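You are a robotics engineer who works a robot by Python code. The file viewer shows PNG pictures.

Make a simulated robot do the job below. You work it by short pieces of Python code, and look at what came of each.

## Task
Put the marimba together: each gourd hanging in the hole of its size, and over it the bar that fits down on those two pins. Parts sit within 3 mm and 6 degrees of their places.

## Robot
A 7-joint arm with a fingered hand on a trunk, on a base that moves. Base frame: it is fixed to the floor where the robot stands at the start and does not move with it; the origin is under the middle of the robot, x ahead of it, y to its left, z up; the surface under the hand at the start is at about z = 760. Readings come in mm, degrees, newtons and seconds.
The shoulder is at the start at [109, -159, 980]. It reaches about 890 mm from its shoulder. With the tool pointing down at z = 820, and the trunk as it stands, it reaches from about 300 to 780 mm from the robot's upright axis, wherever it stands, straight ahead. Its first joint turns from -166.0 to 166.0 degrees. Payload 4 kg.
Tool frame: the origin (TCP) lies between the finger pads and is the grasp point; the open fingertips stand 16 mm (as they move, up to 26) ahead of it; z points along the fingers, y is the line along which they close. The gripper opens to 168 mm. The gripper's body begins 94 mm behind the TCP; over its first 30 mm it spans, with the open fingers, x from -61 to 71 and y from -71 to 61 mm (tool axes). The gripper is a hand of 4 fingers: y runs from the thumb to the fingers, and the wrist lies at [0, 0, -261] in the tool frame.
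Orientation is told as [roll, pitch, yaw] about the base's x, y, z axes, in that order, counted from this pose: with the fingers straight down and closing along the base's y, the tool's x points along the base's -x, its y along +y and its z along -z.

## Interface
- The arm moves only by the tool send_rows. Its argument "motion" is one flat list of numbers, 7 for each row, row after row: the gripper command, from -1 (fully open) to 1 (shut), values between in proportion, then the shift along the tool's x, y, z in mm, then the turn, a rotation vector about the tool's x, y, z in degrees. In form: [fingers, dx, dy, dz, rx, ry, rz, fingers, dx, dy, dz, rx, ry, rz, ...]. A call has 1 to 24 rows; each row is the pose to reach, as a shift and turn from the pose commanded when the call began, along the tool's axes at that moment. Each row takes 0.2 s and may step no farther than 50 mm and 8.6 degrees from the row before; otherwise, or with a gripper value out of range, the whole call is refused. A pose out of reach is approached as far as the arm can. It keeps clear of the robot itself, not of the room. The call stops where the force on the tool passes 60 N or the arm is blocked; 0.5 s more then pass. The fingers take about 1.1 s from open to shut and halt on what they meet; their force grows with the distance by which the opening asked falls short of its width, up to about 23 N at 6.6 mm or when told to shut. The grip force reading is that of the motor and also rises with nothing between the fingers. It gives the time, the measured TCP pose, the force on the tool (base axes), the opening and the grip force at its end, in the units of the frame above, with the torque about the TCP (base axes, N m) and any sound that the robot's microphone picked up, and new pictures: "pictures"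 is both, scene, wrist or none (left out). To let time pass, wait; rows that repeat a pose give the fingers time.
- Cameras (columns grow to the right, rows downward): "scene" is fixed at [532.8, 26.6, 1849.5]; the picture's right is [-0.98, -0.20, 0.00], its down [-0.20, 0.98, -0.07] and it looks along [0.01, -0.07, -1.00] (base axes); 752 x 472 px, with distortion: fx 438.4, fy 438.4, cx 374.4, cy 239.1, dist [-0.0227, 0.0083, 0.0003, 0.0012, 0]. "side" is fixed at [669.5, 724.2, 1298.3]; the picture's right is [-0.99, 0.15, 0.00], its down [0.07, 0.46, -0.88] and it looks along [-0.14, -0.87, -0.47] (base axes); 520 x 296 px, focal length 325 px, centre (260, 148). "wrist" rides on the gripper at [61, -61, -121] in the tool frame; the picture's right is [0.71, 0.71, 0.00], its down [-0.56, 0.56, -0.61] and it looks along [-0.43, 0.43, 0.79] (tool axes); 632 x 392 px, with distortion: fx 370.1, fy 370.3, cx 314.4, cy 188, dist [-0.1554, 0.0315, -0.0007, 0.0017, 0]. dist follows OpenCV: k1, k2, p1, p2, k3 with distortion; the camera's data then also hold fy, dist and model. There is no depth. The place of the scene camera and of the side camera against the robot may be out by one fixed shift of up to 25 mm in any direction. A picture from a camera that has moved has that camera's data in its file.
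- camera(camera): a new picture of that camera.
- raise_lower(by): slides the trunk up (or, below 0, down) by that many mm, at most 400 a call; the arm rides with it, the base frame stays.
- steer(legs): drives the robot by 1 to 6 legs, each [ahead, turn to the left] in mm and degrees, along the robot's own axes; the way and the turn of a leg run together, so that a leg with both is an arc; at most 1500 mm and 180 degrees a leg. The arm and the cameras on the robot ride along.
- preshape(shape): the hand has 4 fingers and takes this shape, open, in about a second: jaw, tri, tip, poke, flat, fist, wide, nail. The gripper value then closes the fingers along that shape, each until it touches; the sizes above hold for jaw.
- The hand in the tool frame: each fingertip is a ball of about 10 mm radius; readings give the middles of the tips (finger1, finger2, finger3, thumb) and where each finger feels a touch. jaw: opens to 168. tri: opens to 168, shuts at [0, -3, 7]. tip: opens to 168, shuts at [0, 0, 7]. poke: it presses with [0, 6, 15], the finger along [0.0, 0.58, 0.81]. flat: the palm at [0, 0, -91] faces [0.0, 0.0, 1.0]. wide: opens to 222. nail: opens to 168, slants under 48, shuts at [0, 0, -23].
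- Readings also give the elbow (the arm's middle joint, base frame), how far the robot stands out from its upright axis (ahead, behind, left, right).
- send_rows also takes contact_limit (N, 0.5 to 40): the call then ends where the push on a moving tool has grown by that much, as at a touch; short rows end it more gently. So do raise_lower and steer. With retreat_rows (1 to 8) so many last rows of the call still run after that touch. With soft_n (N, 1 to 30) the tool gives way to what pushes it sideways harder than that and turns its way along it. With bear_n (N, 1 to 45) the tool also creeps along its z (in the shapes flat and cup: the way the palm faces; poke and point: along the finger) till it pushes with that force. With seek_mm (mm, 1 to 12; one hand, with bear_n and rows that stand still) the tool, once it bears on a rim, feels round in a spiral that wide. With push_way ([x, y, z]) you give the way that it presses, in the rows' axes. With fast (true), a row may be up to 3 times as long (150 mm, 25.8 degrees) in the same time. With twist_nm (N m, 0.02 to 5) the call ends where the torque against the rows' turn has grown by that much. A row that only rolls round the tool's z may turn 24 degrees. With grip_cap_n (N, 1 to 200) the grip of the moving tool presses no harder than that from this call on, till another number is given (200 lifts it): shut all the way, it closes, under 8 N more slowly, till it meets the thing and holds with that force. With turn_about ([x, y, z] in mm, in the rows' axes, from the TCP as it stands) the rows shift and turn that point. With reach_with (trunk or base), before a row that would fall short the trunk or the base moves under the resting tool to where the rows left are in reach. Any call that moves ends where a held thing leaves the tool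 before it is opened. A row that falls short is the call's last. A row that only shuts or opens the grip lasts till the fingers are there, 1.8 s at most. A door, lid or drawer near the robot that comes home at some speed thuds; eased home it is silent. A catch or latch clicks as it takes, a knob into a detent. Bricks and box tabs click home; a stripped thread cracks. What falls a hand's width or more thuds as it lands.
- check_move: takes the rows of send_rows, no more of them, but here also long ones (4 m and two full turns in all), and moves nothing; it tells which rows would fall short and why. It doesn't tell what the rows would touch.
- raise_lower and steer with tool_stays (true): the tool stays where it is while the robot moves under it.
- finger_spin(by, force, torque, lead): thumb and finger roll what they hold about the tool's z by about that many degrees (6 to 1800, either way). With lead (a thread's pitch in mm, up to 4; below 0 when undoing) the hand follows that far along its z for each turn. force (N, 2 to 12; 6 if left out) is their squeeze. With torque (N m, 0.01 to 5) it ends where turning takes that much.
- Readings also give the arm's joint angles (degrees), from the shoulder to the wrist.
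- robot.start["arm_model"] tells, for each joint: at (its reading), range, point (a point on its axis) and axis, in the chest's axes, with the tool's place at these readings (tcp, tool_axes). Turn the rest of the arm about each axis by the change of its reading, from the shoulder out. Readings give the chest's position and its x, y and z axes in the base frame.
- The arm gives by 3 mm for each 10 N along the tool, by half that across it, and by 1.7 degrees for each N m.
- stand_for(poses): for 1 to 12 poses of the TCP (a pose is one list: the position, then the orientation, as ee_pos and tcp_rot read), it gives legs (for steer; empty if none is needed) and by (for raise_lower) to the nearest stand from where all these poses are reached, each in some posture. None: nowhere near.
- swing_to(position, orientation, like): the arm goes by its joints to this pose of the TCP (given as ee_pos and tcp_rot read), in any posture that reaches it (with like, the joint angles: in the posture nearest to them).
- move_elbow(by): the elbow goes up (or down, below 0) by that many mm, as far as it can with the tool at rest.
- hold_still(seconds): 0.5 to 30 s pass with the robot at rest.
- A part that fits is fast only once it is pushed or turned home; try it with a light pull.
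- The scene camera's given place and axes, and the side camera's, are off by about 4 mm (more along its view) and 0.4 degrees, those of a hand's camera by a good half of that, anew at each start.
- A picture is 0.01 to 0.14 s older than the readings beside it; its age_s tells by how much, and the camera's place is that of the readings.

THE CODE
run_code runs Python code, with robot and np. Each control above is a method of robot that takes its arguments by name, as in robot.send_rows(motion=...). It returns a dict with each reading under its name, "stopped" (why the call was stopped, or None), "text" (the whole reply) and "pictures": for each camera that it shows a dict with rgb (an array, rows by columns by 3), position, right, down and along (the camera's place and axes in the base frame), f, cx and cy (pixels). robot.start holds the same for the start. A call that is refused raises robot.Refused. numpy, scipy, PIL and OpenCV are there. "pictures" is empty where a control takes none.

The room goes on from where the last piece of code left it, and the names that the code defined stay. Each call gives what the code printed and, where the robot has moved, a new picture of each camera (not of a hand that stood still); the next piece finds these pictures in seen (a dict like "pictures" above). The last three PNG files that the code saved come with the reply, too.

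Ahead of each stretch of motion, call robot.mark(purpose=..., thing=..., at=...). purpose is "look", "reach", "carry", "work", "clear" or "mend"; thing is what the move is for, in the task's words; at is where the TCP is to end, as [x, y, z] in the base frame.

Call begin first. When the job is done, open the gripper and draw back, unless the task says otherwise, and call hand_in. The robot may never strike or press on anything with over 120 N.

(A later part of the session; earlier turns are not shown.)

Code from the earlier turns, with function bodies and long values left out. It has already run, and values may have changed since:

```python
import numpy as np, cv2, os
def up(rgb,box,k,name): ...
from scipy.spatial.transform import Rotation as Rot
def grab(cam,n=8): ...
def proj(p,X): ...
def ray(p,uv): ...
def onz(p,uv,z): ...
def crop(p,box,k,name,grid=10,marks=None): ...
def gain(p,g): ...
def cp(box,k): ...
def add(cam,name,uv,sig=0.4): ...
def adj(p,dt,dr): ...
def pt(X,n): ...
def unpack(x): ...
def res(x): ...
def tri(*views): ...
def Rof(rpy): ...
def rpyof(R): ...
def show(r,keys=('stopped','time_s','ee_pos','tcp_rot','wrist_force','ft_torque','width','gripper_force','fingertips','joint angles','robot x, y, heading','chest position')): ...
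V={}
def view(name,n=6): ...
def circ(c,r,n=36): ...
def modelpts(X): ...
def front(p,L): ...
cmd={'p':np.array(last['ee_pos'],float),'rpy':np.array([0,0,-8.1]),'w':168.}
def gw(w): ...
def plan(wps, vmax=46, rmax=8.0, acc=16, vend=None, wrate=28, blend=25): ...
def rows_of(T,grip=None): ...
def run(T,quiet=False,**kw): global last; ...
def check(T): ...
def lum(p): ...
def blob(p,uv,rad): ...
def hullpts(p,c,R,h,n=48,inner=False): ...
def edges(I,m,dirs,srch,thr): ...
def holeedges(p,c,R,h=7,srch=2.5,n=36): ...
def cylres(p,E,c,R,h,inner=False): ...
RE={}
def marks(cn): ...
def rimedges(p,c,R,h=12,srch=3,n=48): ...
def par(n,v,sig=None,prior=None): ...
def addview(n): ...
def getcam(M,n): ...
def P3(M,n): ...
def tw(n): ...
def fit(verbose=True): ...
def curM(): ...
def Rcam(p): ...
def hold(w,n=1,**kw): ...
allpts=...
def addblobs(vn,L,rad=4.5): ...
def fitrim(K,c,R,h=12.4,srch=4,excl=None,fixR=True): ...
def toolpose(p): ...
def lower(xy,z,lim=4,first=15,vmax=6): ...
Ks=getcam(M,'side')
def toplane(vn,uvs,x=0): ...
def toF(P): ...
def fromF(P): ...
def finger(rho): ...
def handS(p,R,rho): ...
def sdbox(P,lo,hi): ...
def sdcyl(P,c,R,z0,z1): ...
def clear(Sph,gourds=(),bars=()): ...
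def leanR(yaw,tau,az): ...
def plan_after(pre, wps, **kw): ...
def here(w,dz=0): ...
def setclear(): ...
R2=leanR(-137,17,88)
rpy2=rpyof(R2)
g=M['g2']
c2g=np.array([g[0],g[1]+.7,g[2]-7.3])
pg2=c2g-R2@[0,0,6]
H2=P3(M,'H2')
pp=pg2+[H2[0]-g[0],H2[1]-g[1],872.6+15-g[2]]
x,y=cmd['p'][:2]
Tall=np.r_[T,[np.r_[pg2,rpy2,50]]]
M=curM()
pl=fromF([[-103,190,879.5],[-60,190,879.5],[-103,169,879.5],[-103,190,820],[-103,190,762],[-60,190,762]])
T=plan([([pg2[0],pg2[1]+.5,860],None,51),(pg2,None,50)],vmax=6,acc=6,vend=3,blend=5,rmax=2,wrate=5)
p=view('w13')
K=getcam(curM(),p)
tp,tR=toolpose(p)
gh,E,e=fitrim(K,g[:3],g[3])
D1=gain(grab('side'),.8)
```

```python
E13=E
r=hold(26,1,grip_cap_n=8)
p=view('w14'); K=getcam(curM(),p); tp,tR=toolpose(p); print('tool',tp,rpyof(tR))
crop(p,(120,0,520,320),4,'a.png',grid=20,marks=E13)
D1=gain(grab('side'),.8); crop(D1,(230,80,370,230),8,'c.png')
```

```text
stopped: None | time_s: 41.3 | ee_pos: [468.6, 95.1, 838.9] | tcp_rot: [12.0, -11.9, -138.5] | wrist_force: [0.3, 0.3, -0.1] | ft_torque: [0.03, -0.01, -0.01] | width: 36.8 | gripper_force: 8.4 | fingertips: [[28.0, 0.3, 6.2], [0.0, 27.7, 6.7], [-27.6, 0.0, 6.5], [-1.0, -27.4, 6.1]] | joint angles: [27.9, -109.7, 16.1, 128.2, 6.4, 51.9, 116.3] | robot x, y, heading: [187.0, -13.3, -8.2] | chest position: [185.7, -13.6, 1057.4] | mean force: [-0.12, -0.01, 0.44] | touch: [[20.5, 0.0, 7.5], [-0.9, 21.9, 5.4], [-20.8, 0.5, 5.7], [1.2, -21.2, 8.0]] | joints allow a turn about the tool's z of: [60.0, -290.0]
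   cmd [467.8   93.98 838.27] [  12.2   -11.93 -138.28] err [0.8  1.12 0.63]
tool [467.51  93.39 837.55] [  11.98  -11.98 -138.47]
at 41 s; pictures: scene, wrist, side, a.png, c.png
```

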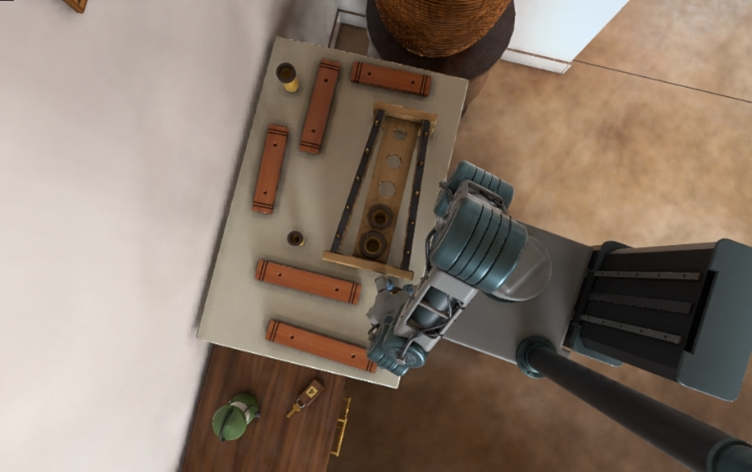

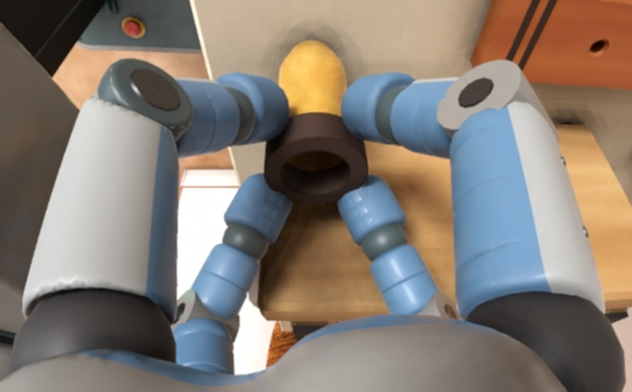

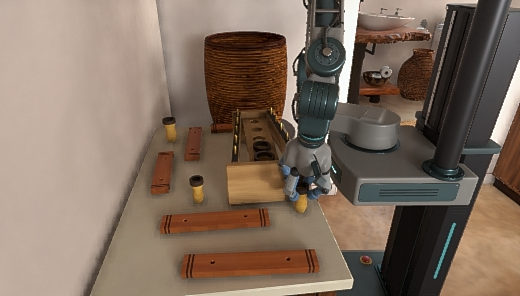

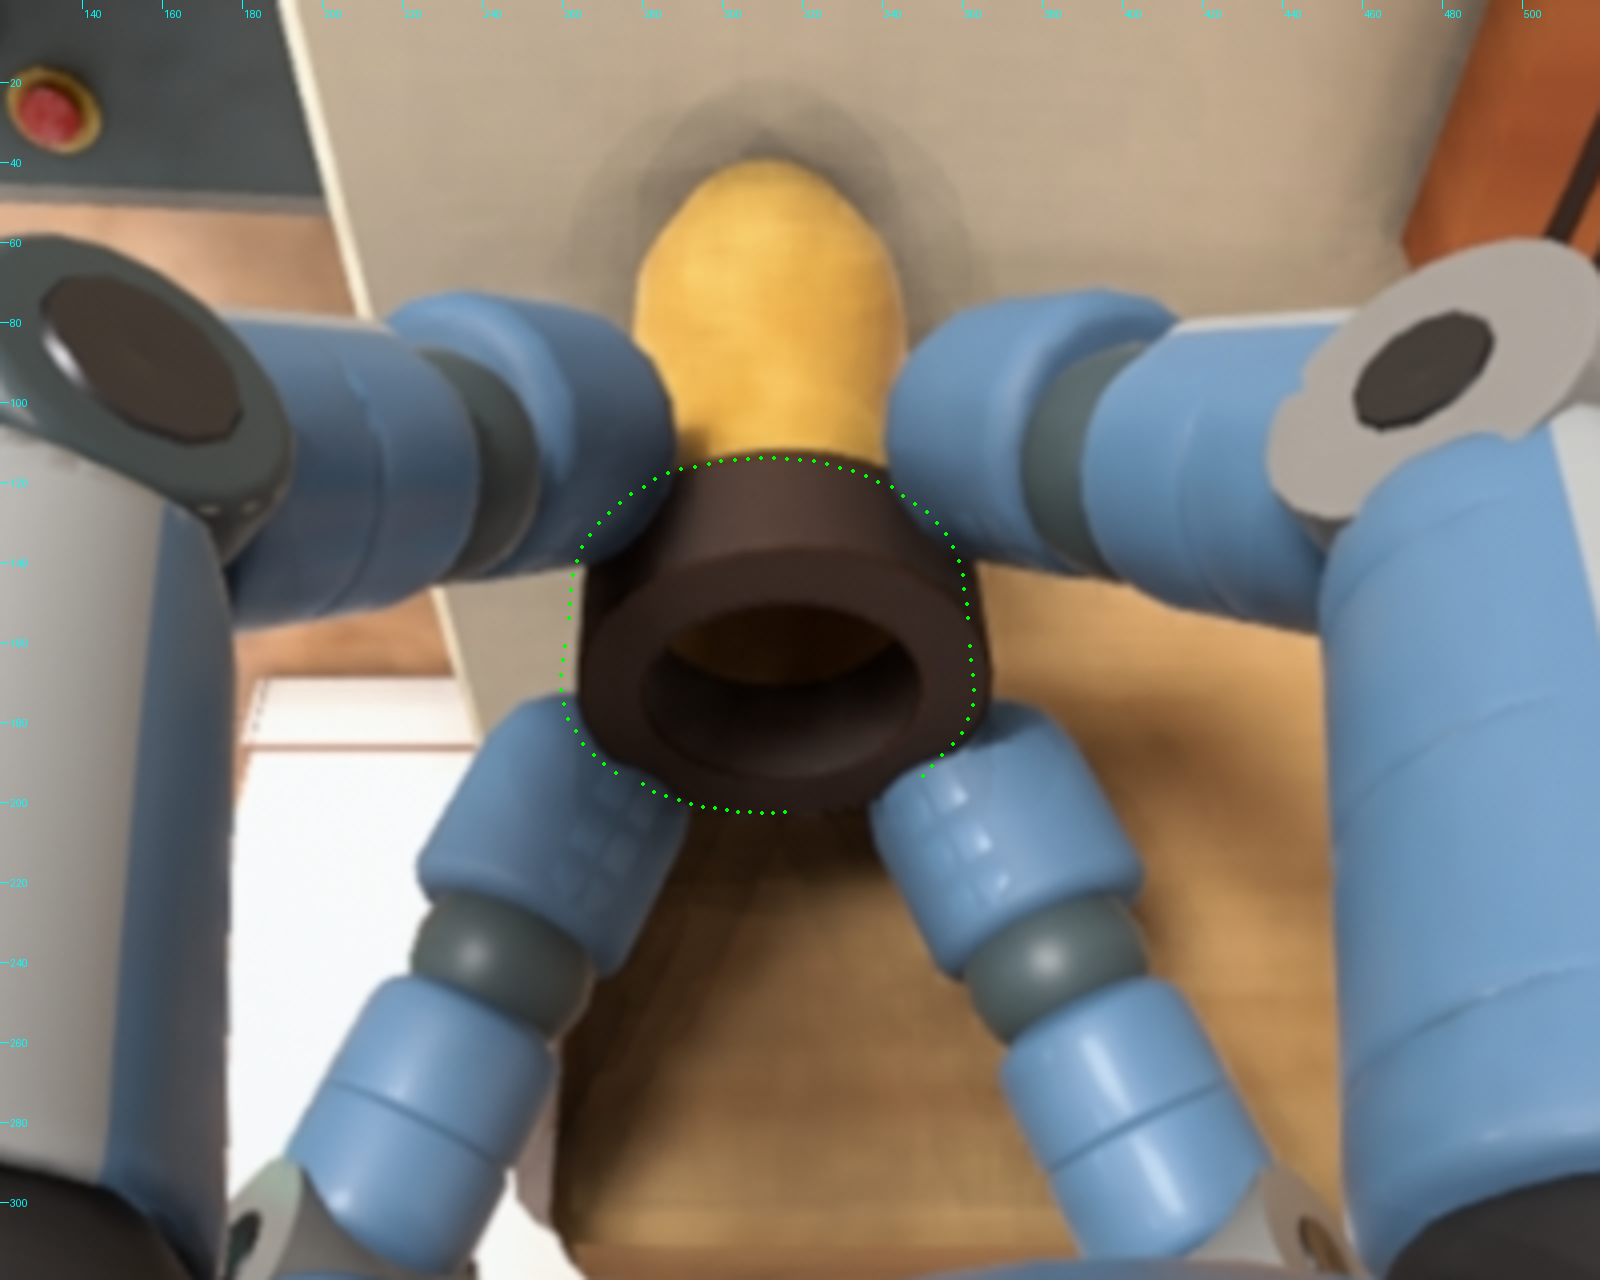

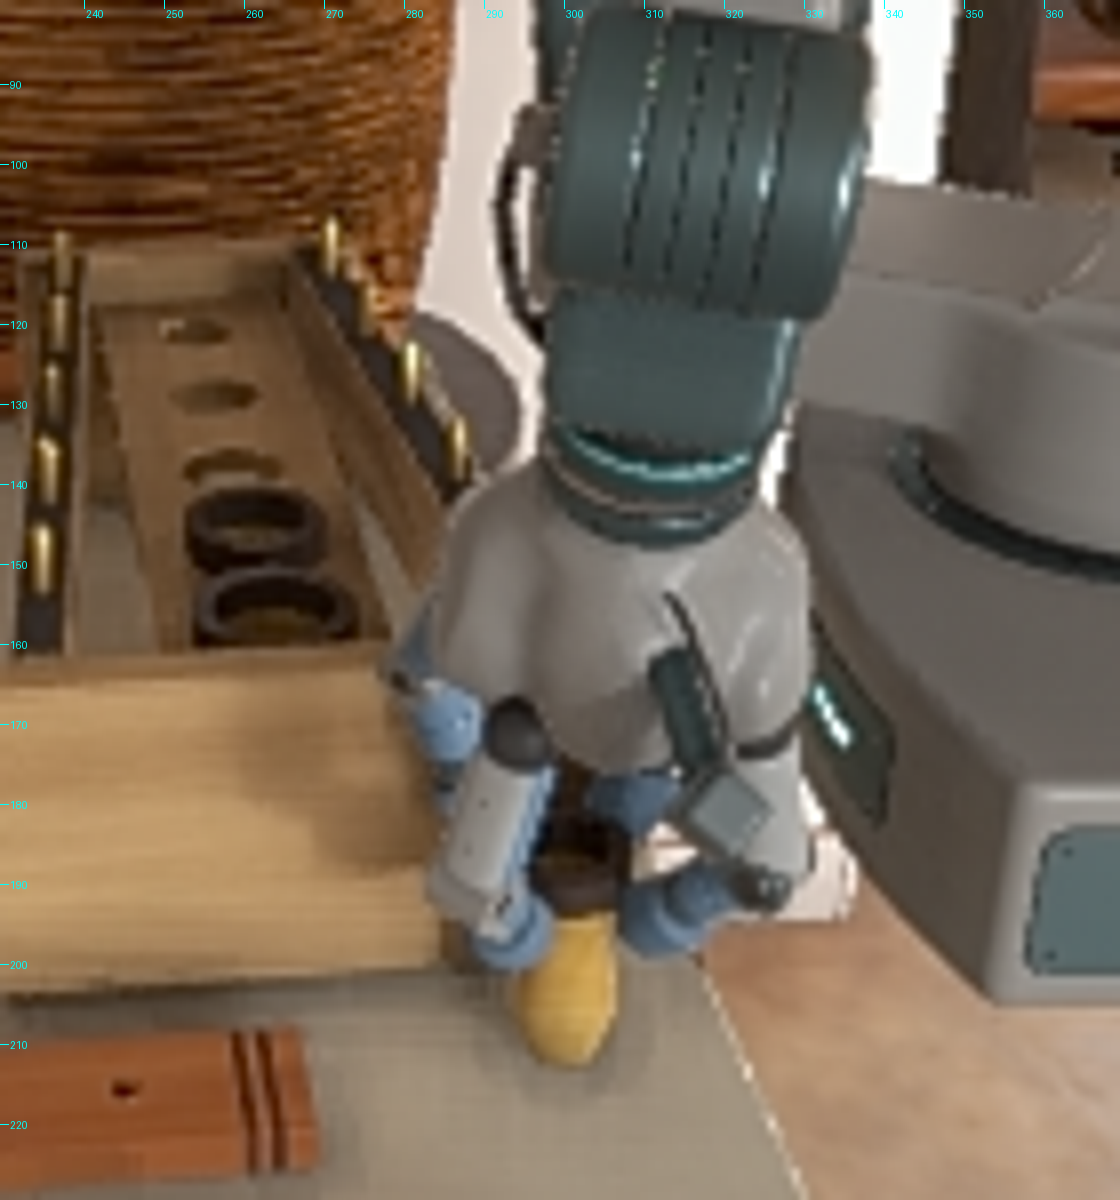

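```python
H=P3(M,'H2'); off=cmd['p'][:2]-np.array([468.0,92.0]); print(H,off)
tx,ty=H[:2]+off
robot.mark(purpose='carry',thing='second smallest gourd',at=[tx,ty,888])
T=plan([([cmd['p'][0],cmd['p'][1]+1,1005],),([tx,ty+5,1005],),([tx,ty,965],)],blend=[35,30],vmax=42,acc=13)
c=check(T)
if 'every row is in reach' in c['text']:
    run(T); p=view('w15'); addview('w15'); M=curM(); K=getcam(M,'w15'); tp,tR=toolpose(p); print('tool',tp,rpyof(tR))
    gh,E,e=fitrim(K,[H[0],H[1],968],g[3]); print(gh,e,'in tool',tR.T@(gh[:3]-tp))
    crop(p,(120,0,520,320),4,'a.png',grid=20,marks=np.r_[E,proj(K,front(K,allpts(M)))])
    D1=gain(grab('side'),.8); V['w15']['side']=D1; crop(D1,(210,60,320,170),11,'c.png',marks=proj(Ks,[[H[0],H[1],z] for z in(860,880,900,920,940)]))
```

```text
[ 535.46 -208.93  859.9 ] [-0.2   1.98]
15 rows; every row is in reach
fingertips at the last pose, as now bent (base frame): [[556.0, -191.0, 953.0], [555.0, -229.0, 964.0], [515.0, -227.0, 964.0], [517.0, -190.0, 954.0]]
stopped: None | time_s: 44.8 | ee_pos: [536.6, -204.5, 965.5] | tcp_rot: [12.0, -11.9, -138.5] | wrist_force: [-0.5, 0.6, 0.0] | ft_torque: [0.02, 0.01, -0.01] | width: 37.5 | gripper_force: 7.6 | fingertips: [[28.0, 0.3, 6.2], [0.0, 27.7, 6.7], [-27.3, -0.7, 6.0], [-1.3, -28.6, 5.8]] | joint angles: [51.4, -80.9, -17.8, 137.3, 35.7, 63.0, 36.8] | robot x, y, heading: [187.0, -13.3, -8.2] | chest position: [185.7, -13.7, 1057.4] | touch: [[20.7, -0.6, 8.3], [0.0, 22.1, 4.4], [-20.1, 1.6, 6.0], [1.1, -20.8, 6.6]] | joints allow a turn about the tool's z of: [140.0, -210.0]
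   cmd [ 535.26 -206.95  965.  ] [  12.2   -11.93 -138.28] err [1.34 2.45 0.5 ]
tool [ 534.23 -204.55  965.89] [  12.03  -11.88 -138.46]
[ 535.64 -205.98  969.85   20.14] 0.4462067808237656 in tool [-0.71  2.78 -3.39]
at 45 s; pictures: scene, wrist, side, a.png, c.png
```

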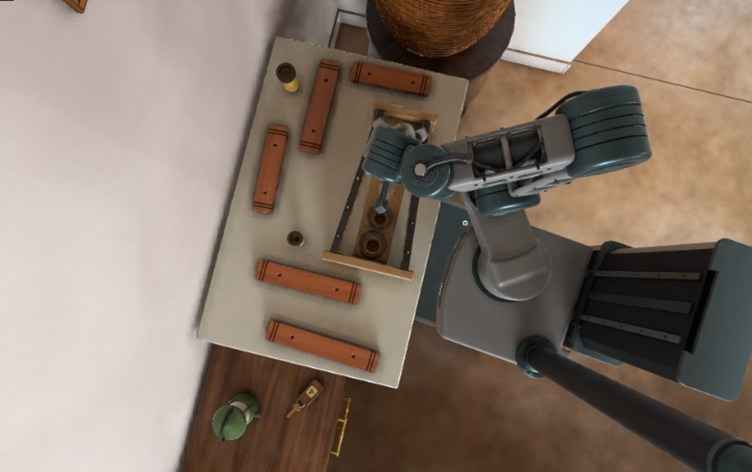

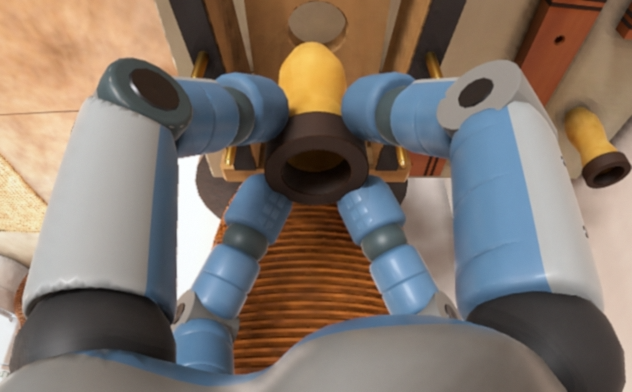

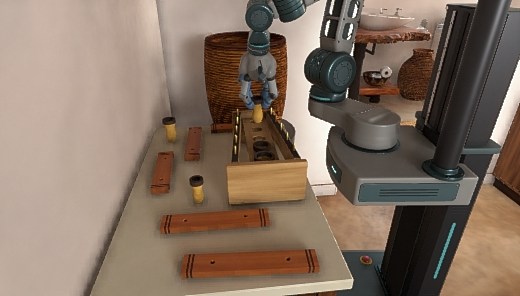

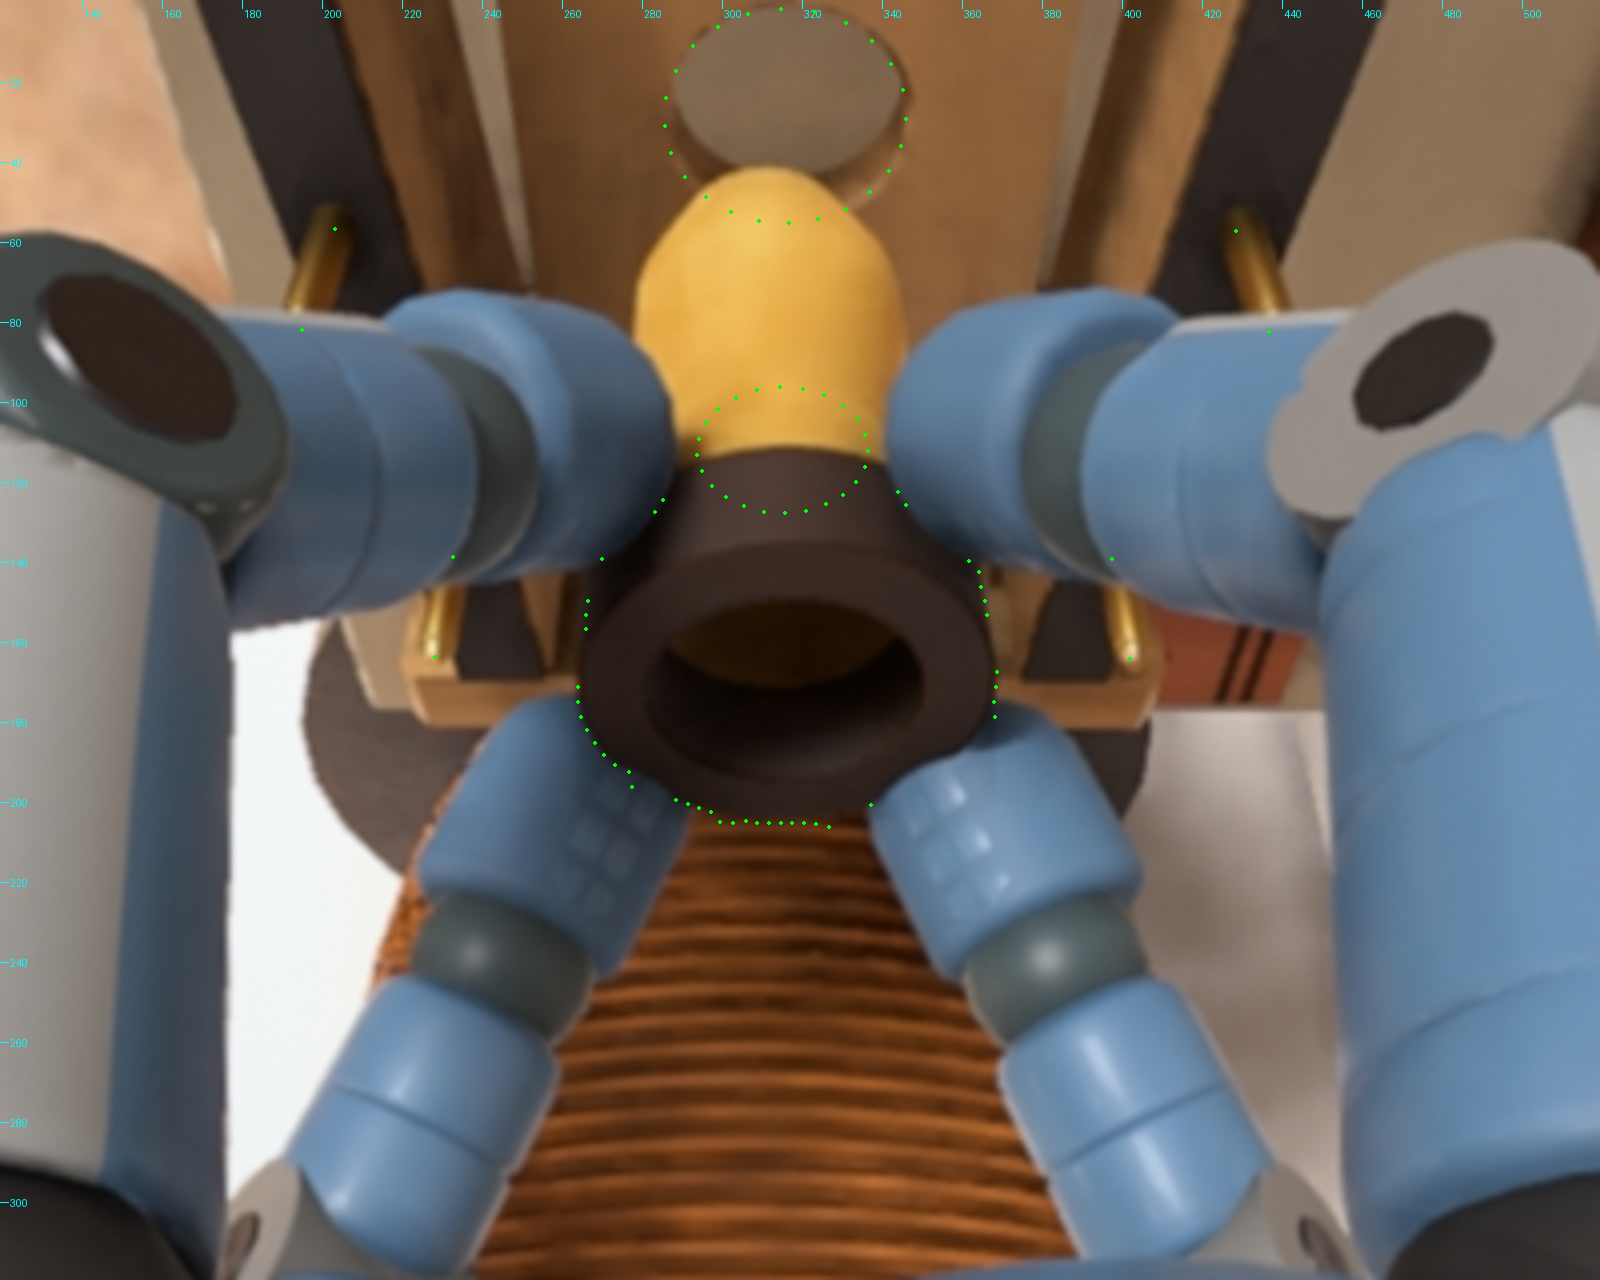

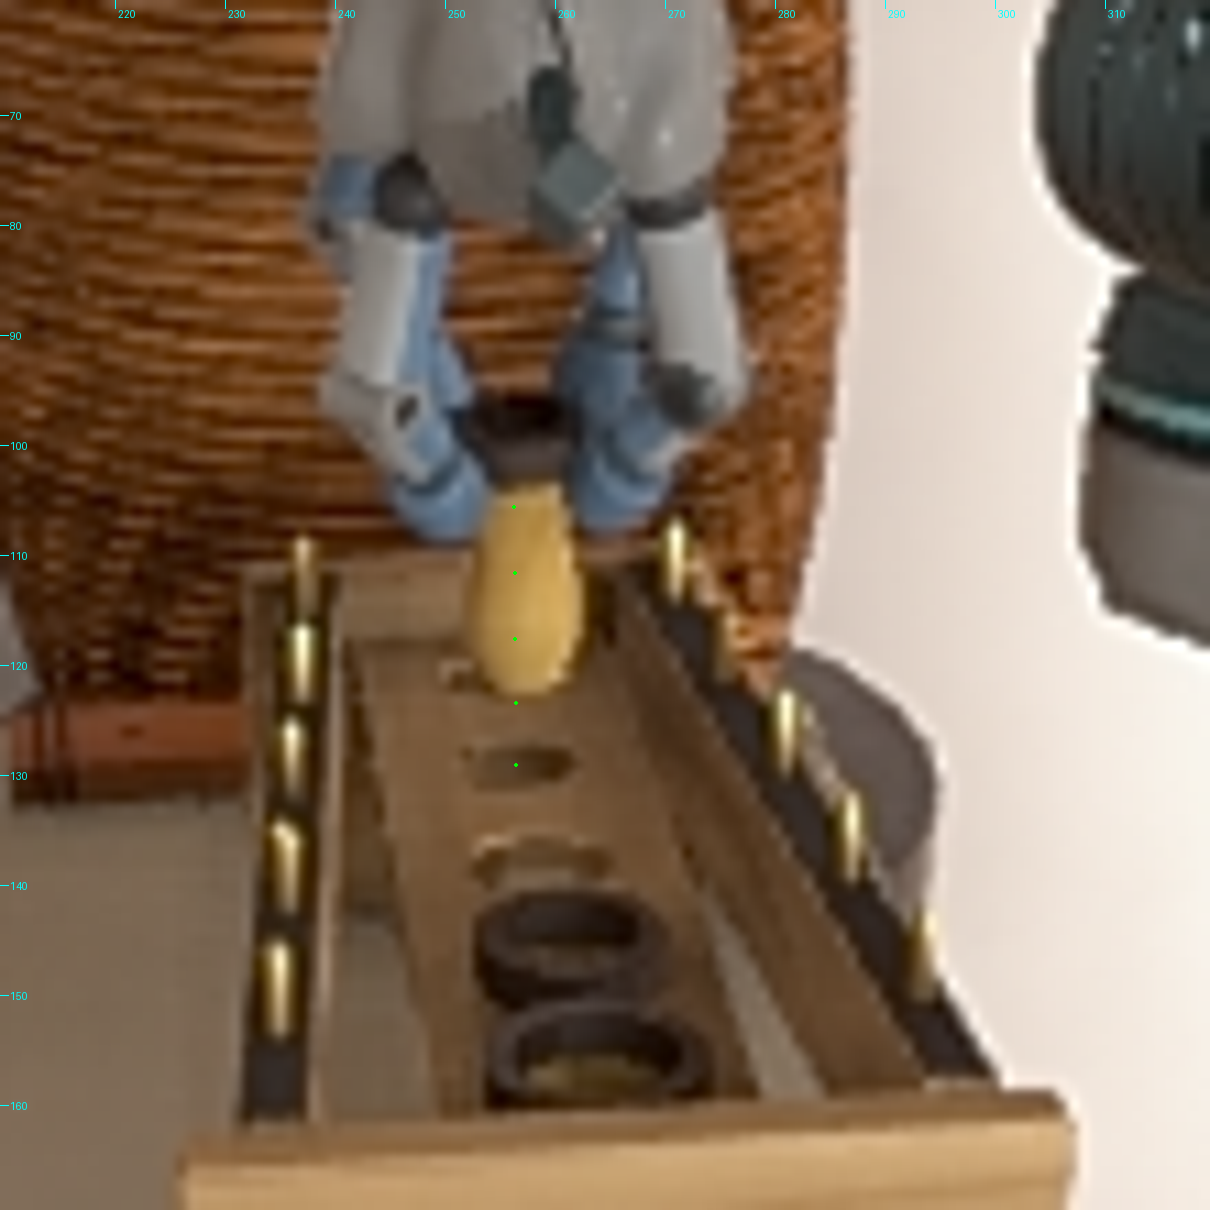

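```python
d=np.array([-2.15,-3.3,-72]); d/=np.linalg.norm(d); ax=np.cross(d,[0,0,-1.]); Rfix=Rot.from_rotvec(ax/np.linalg.norm(ax)*np.arcsin(np.linalg.norm(ax))).as_matrix()
rp=rpyof(Rfix@Rof(cmd['rpy'])); print(rp)
xy=cmd['p'][:2]+[.5,-3.4]
print(clear(handS(np.r_[H[0],H[1]+1.5,884.5],Rof(rp),33),gourds=[4,5]))
T=plan([([xy[0],xy[1],948],rp),([xy[0],xy[1],884.5],)],vmax=6,acc=6,vend=3,blend=5,rmax=2,wrate=5)
r=run(T,contact_limit=4)
p=view('w16'); K=getcam(curM(),p); tp,tR=toolpose(p); print('tool',tp,rpyof(tR))
crop(p,(120,0,520,320),4,'a.png',grid=20,marks=proj(K,front(K,allpts(M))))
D1=gain(grab('side'),.8); crop(D1,(210,60,320,170),11,'c.png')
```

```text
[  11.37   -8.91 -138.13]
{'plate5': 168.0, 'plate1': 64.8, 'shelf': -0.4, 'rail': 10.6, 'pin': 7.1, 'g4': 64.2, 'g5': 115.5}
stopped: None | time_s: 48.6 | ee_pos: [535.8, -210.5, 884.8] | tcp_rot: [11.5, -8.9, -138.5] | wrist_force: [-0.2, -0.5, -0.3] | ft_torque: [-0.03, -0.02, 0.0] | width: 36.9 | gripper_force: 8.2 | fingertips: [[28.0, 0.3, 6.2], [0.0, 27.6, 6.5], [-26.7, -0.3, 6.6], [0.1, -27.8, 7.0]] | joint angles: [65.6, -88.4, -2.7, 139.8, 20.0, 43.9, 48.3] | robot x, y, heading: [187.0, -13.3, -8.2] | chest position: [185.3, -13.6, 1055.4] | touch: [[21.5, 0.3, 7.8], [0.5, 20.6, 4.9], [-21.1, -0.1, 5.6], [1.4, -21.7, 7.3]] | joints allow a turn about the tool's z of: [120.0, -220.0]
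   cmd [ 535.76 -210.35  884.5 ] [  11.37   -8.91 -138.13] err [ 0.04 -0.15  0.3 ]
tool [ 535.63 -210.32  883.74] [  11.53   -8.97 -138.41]
at 49 s; pictures: scene, wrist, side, a.png, c.png
```

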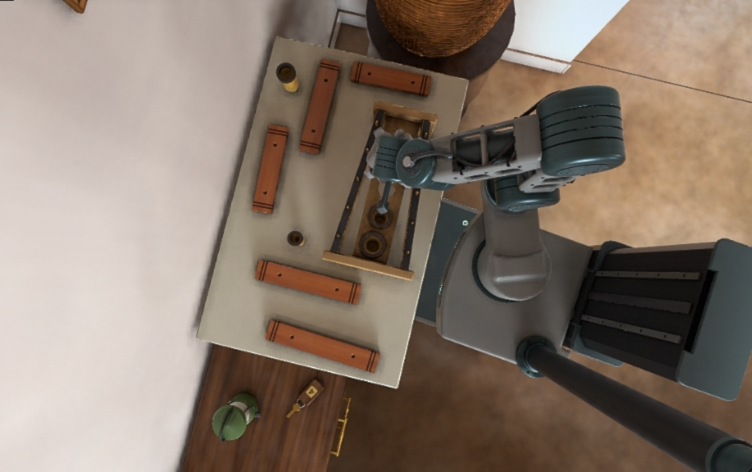

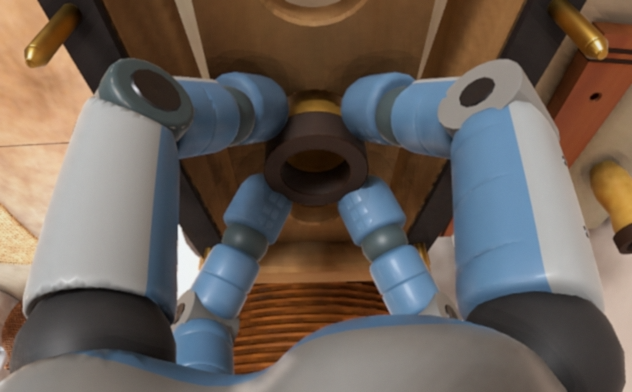

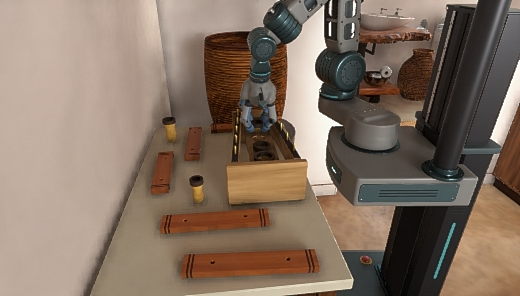

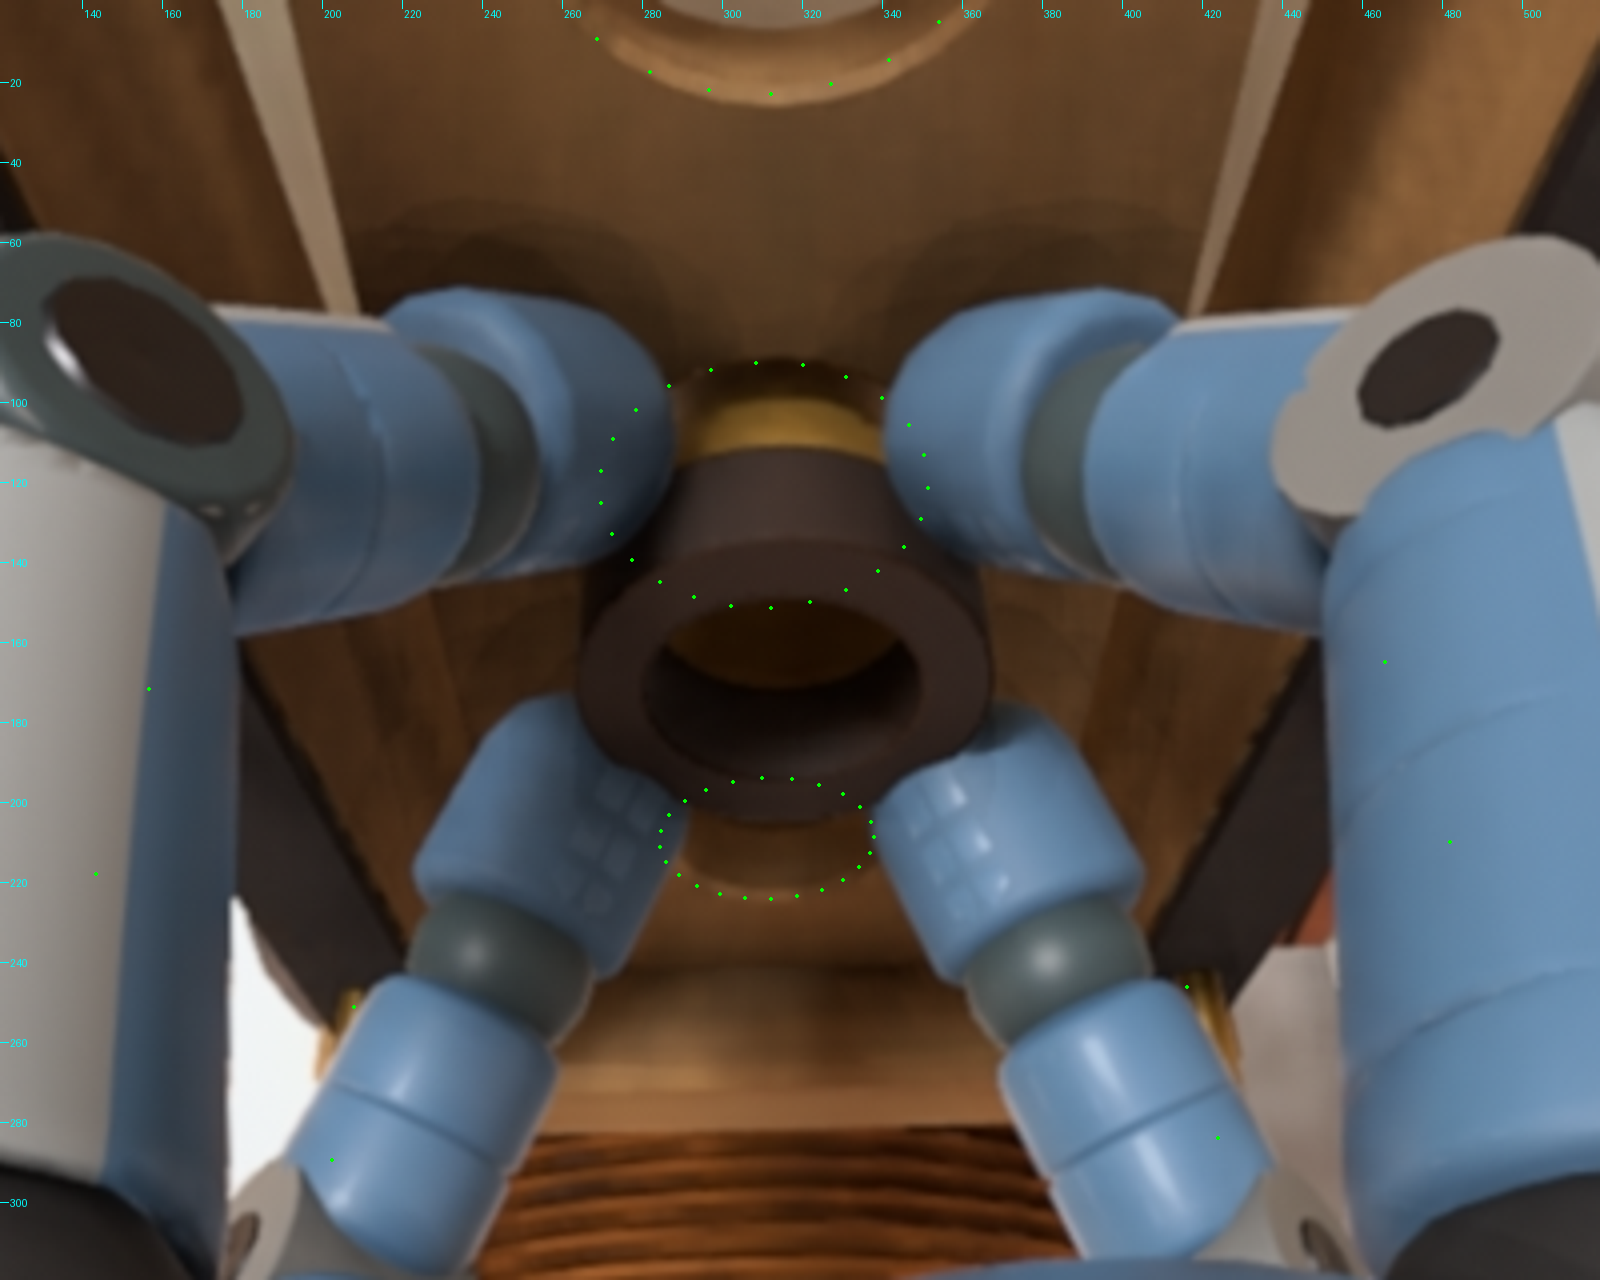

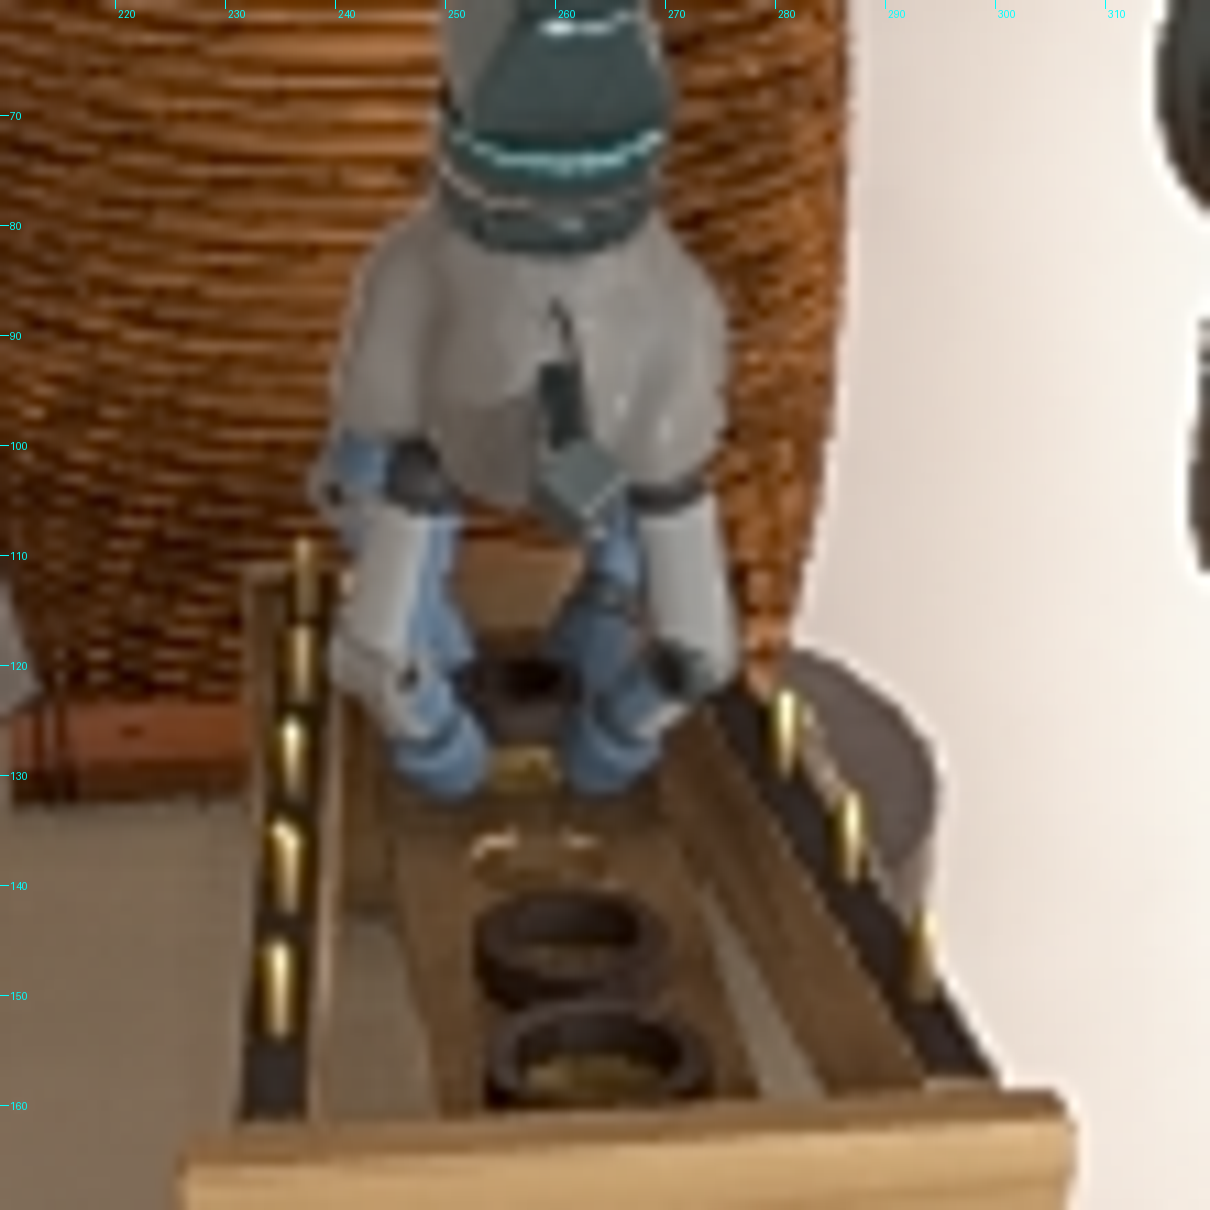

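```python
g=M['g3']; x,y=cmd['p'][:2]
T=plan_after([here(46,.7),here(50,1.2),here(50,1.5)],[([x,y,950],None,52),([g[0]-25,g[1]+14,940],[0,0,-137],66),([g[0],g[1],897],None,66)],blend=[35,45])
c=check(np.r_[T,[np.r_[g[0],g[1],850,0,0,-137,62]]])
if 'every row is in reach' in c['text']:
    robot.mark(purpose='clear',thing='second smallest gourd',at=[x,y,886])
    run(T[:3],quiet=True)
    p=view('w17'); crop(p,(120,0,520,320),4,'b.png',grid=20)
    robot.mark(purpose='reach',thing='middle gourd',at=[g[0],g[1],850])
    run(T[3:])
    p=view('w18'); addview('w18'); M=curM(); K=getcam(M,'w18'); tp,tR=toolpose(p); print('tool',tp,rpyof(tR))
    gh,E,e=fitrim(K,g[:3],g[3]); print(gh,e,g)
    crop(p,(120,0,520,320),4,'a.png',grid=20,marks=np.r_[E,proj(K,front(K,allpts(M,[],[1,2,3])))])
```

```text
16 rows; every row is in reach
fingertips at the last pose, as now bent (base frame): [[849.0, -354.0, 843.0], [847.0, -394.0, 844.0], [808.0, -392.0, 843.0], [809.0, -353.0, 843.0]]
stopped: None | time_s: 53.2 | ee_pos: [827.4, -373.1, 895.4] | tcp_rot: [-0.1, 0.0, -136.8] | wrist_force: [-0.9, 0.4, 0.0] | ft_torque: [-0.02, 0.01, -0.01] | width: 64.5 | gripper_force: 0.0 | fingertips: [[41.8, 0.8, 7.0], [0.5, 41.5, 7.1], [-42.5, -0.5, 7.6], [0.4, -43.0, 7.1]] | joint angles: [41.1, -23.8, 56.1, 44.2, -0.4, 79.7, 21.8] | robot x, y, heading: [187.0, -13.3, -8.2] | chest position: [185.6, -12.0, 1057.3] | joints allow a turn about the tool's z of: [150.0, -230.0]
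   cmd [ 828.05 -372.81  897.  ] [   0.    0. -137.] err [-0.65 -0.29 -1.6 ]
tool [ 826.91 -373.44  895.89] [  -0.1    -0.   -136.94]
[ 828.97 -371.84  850.47   22.51] 0.09532356343525322 [ 828.05 -372.81  847.4    22.51]
at 53 s; pictures: scene, wrist, side, b.png, a.png
```

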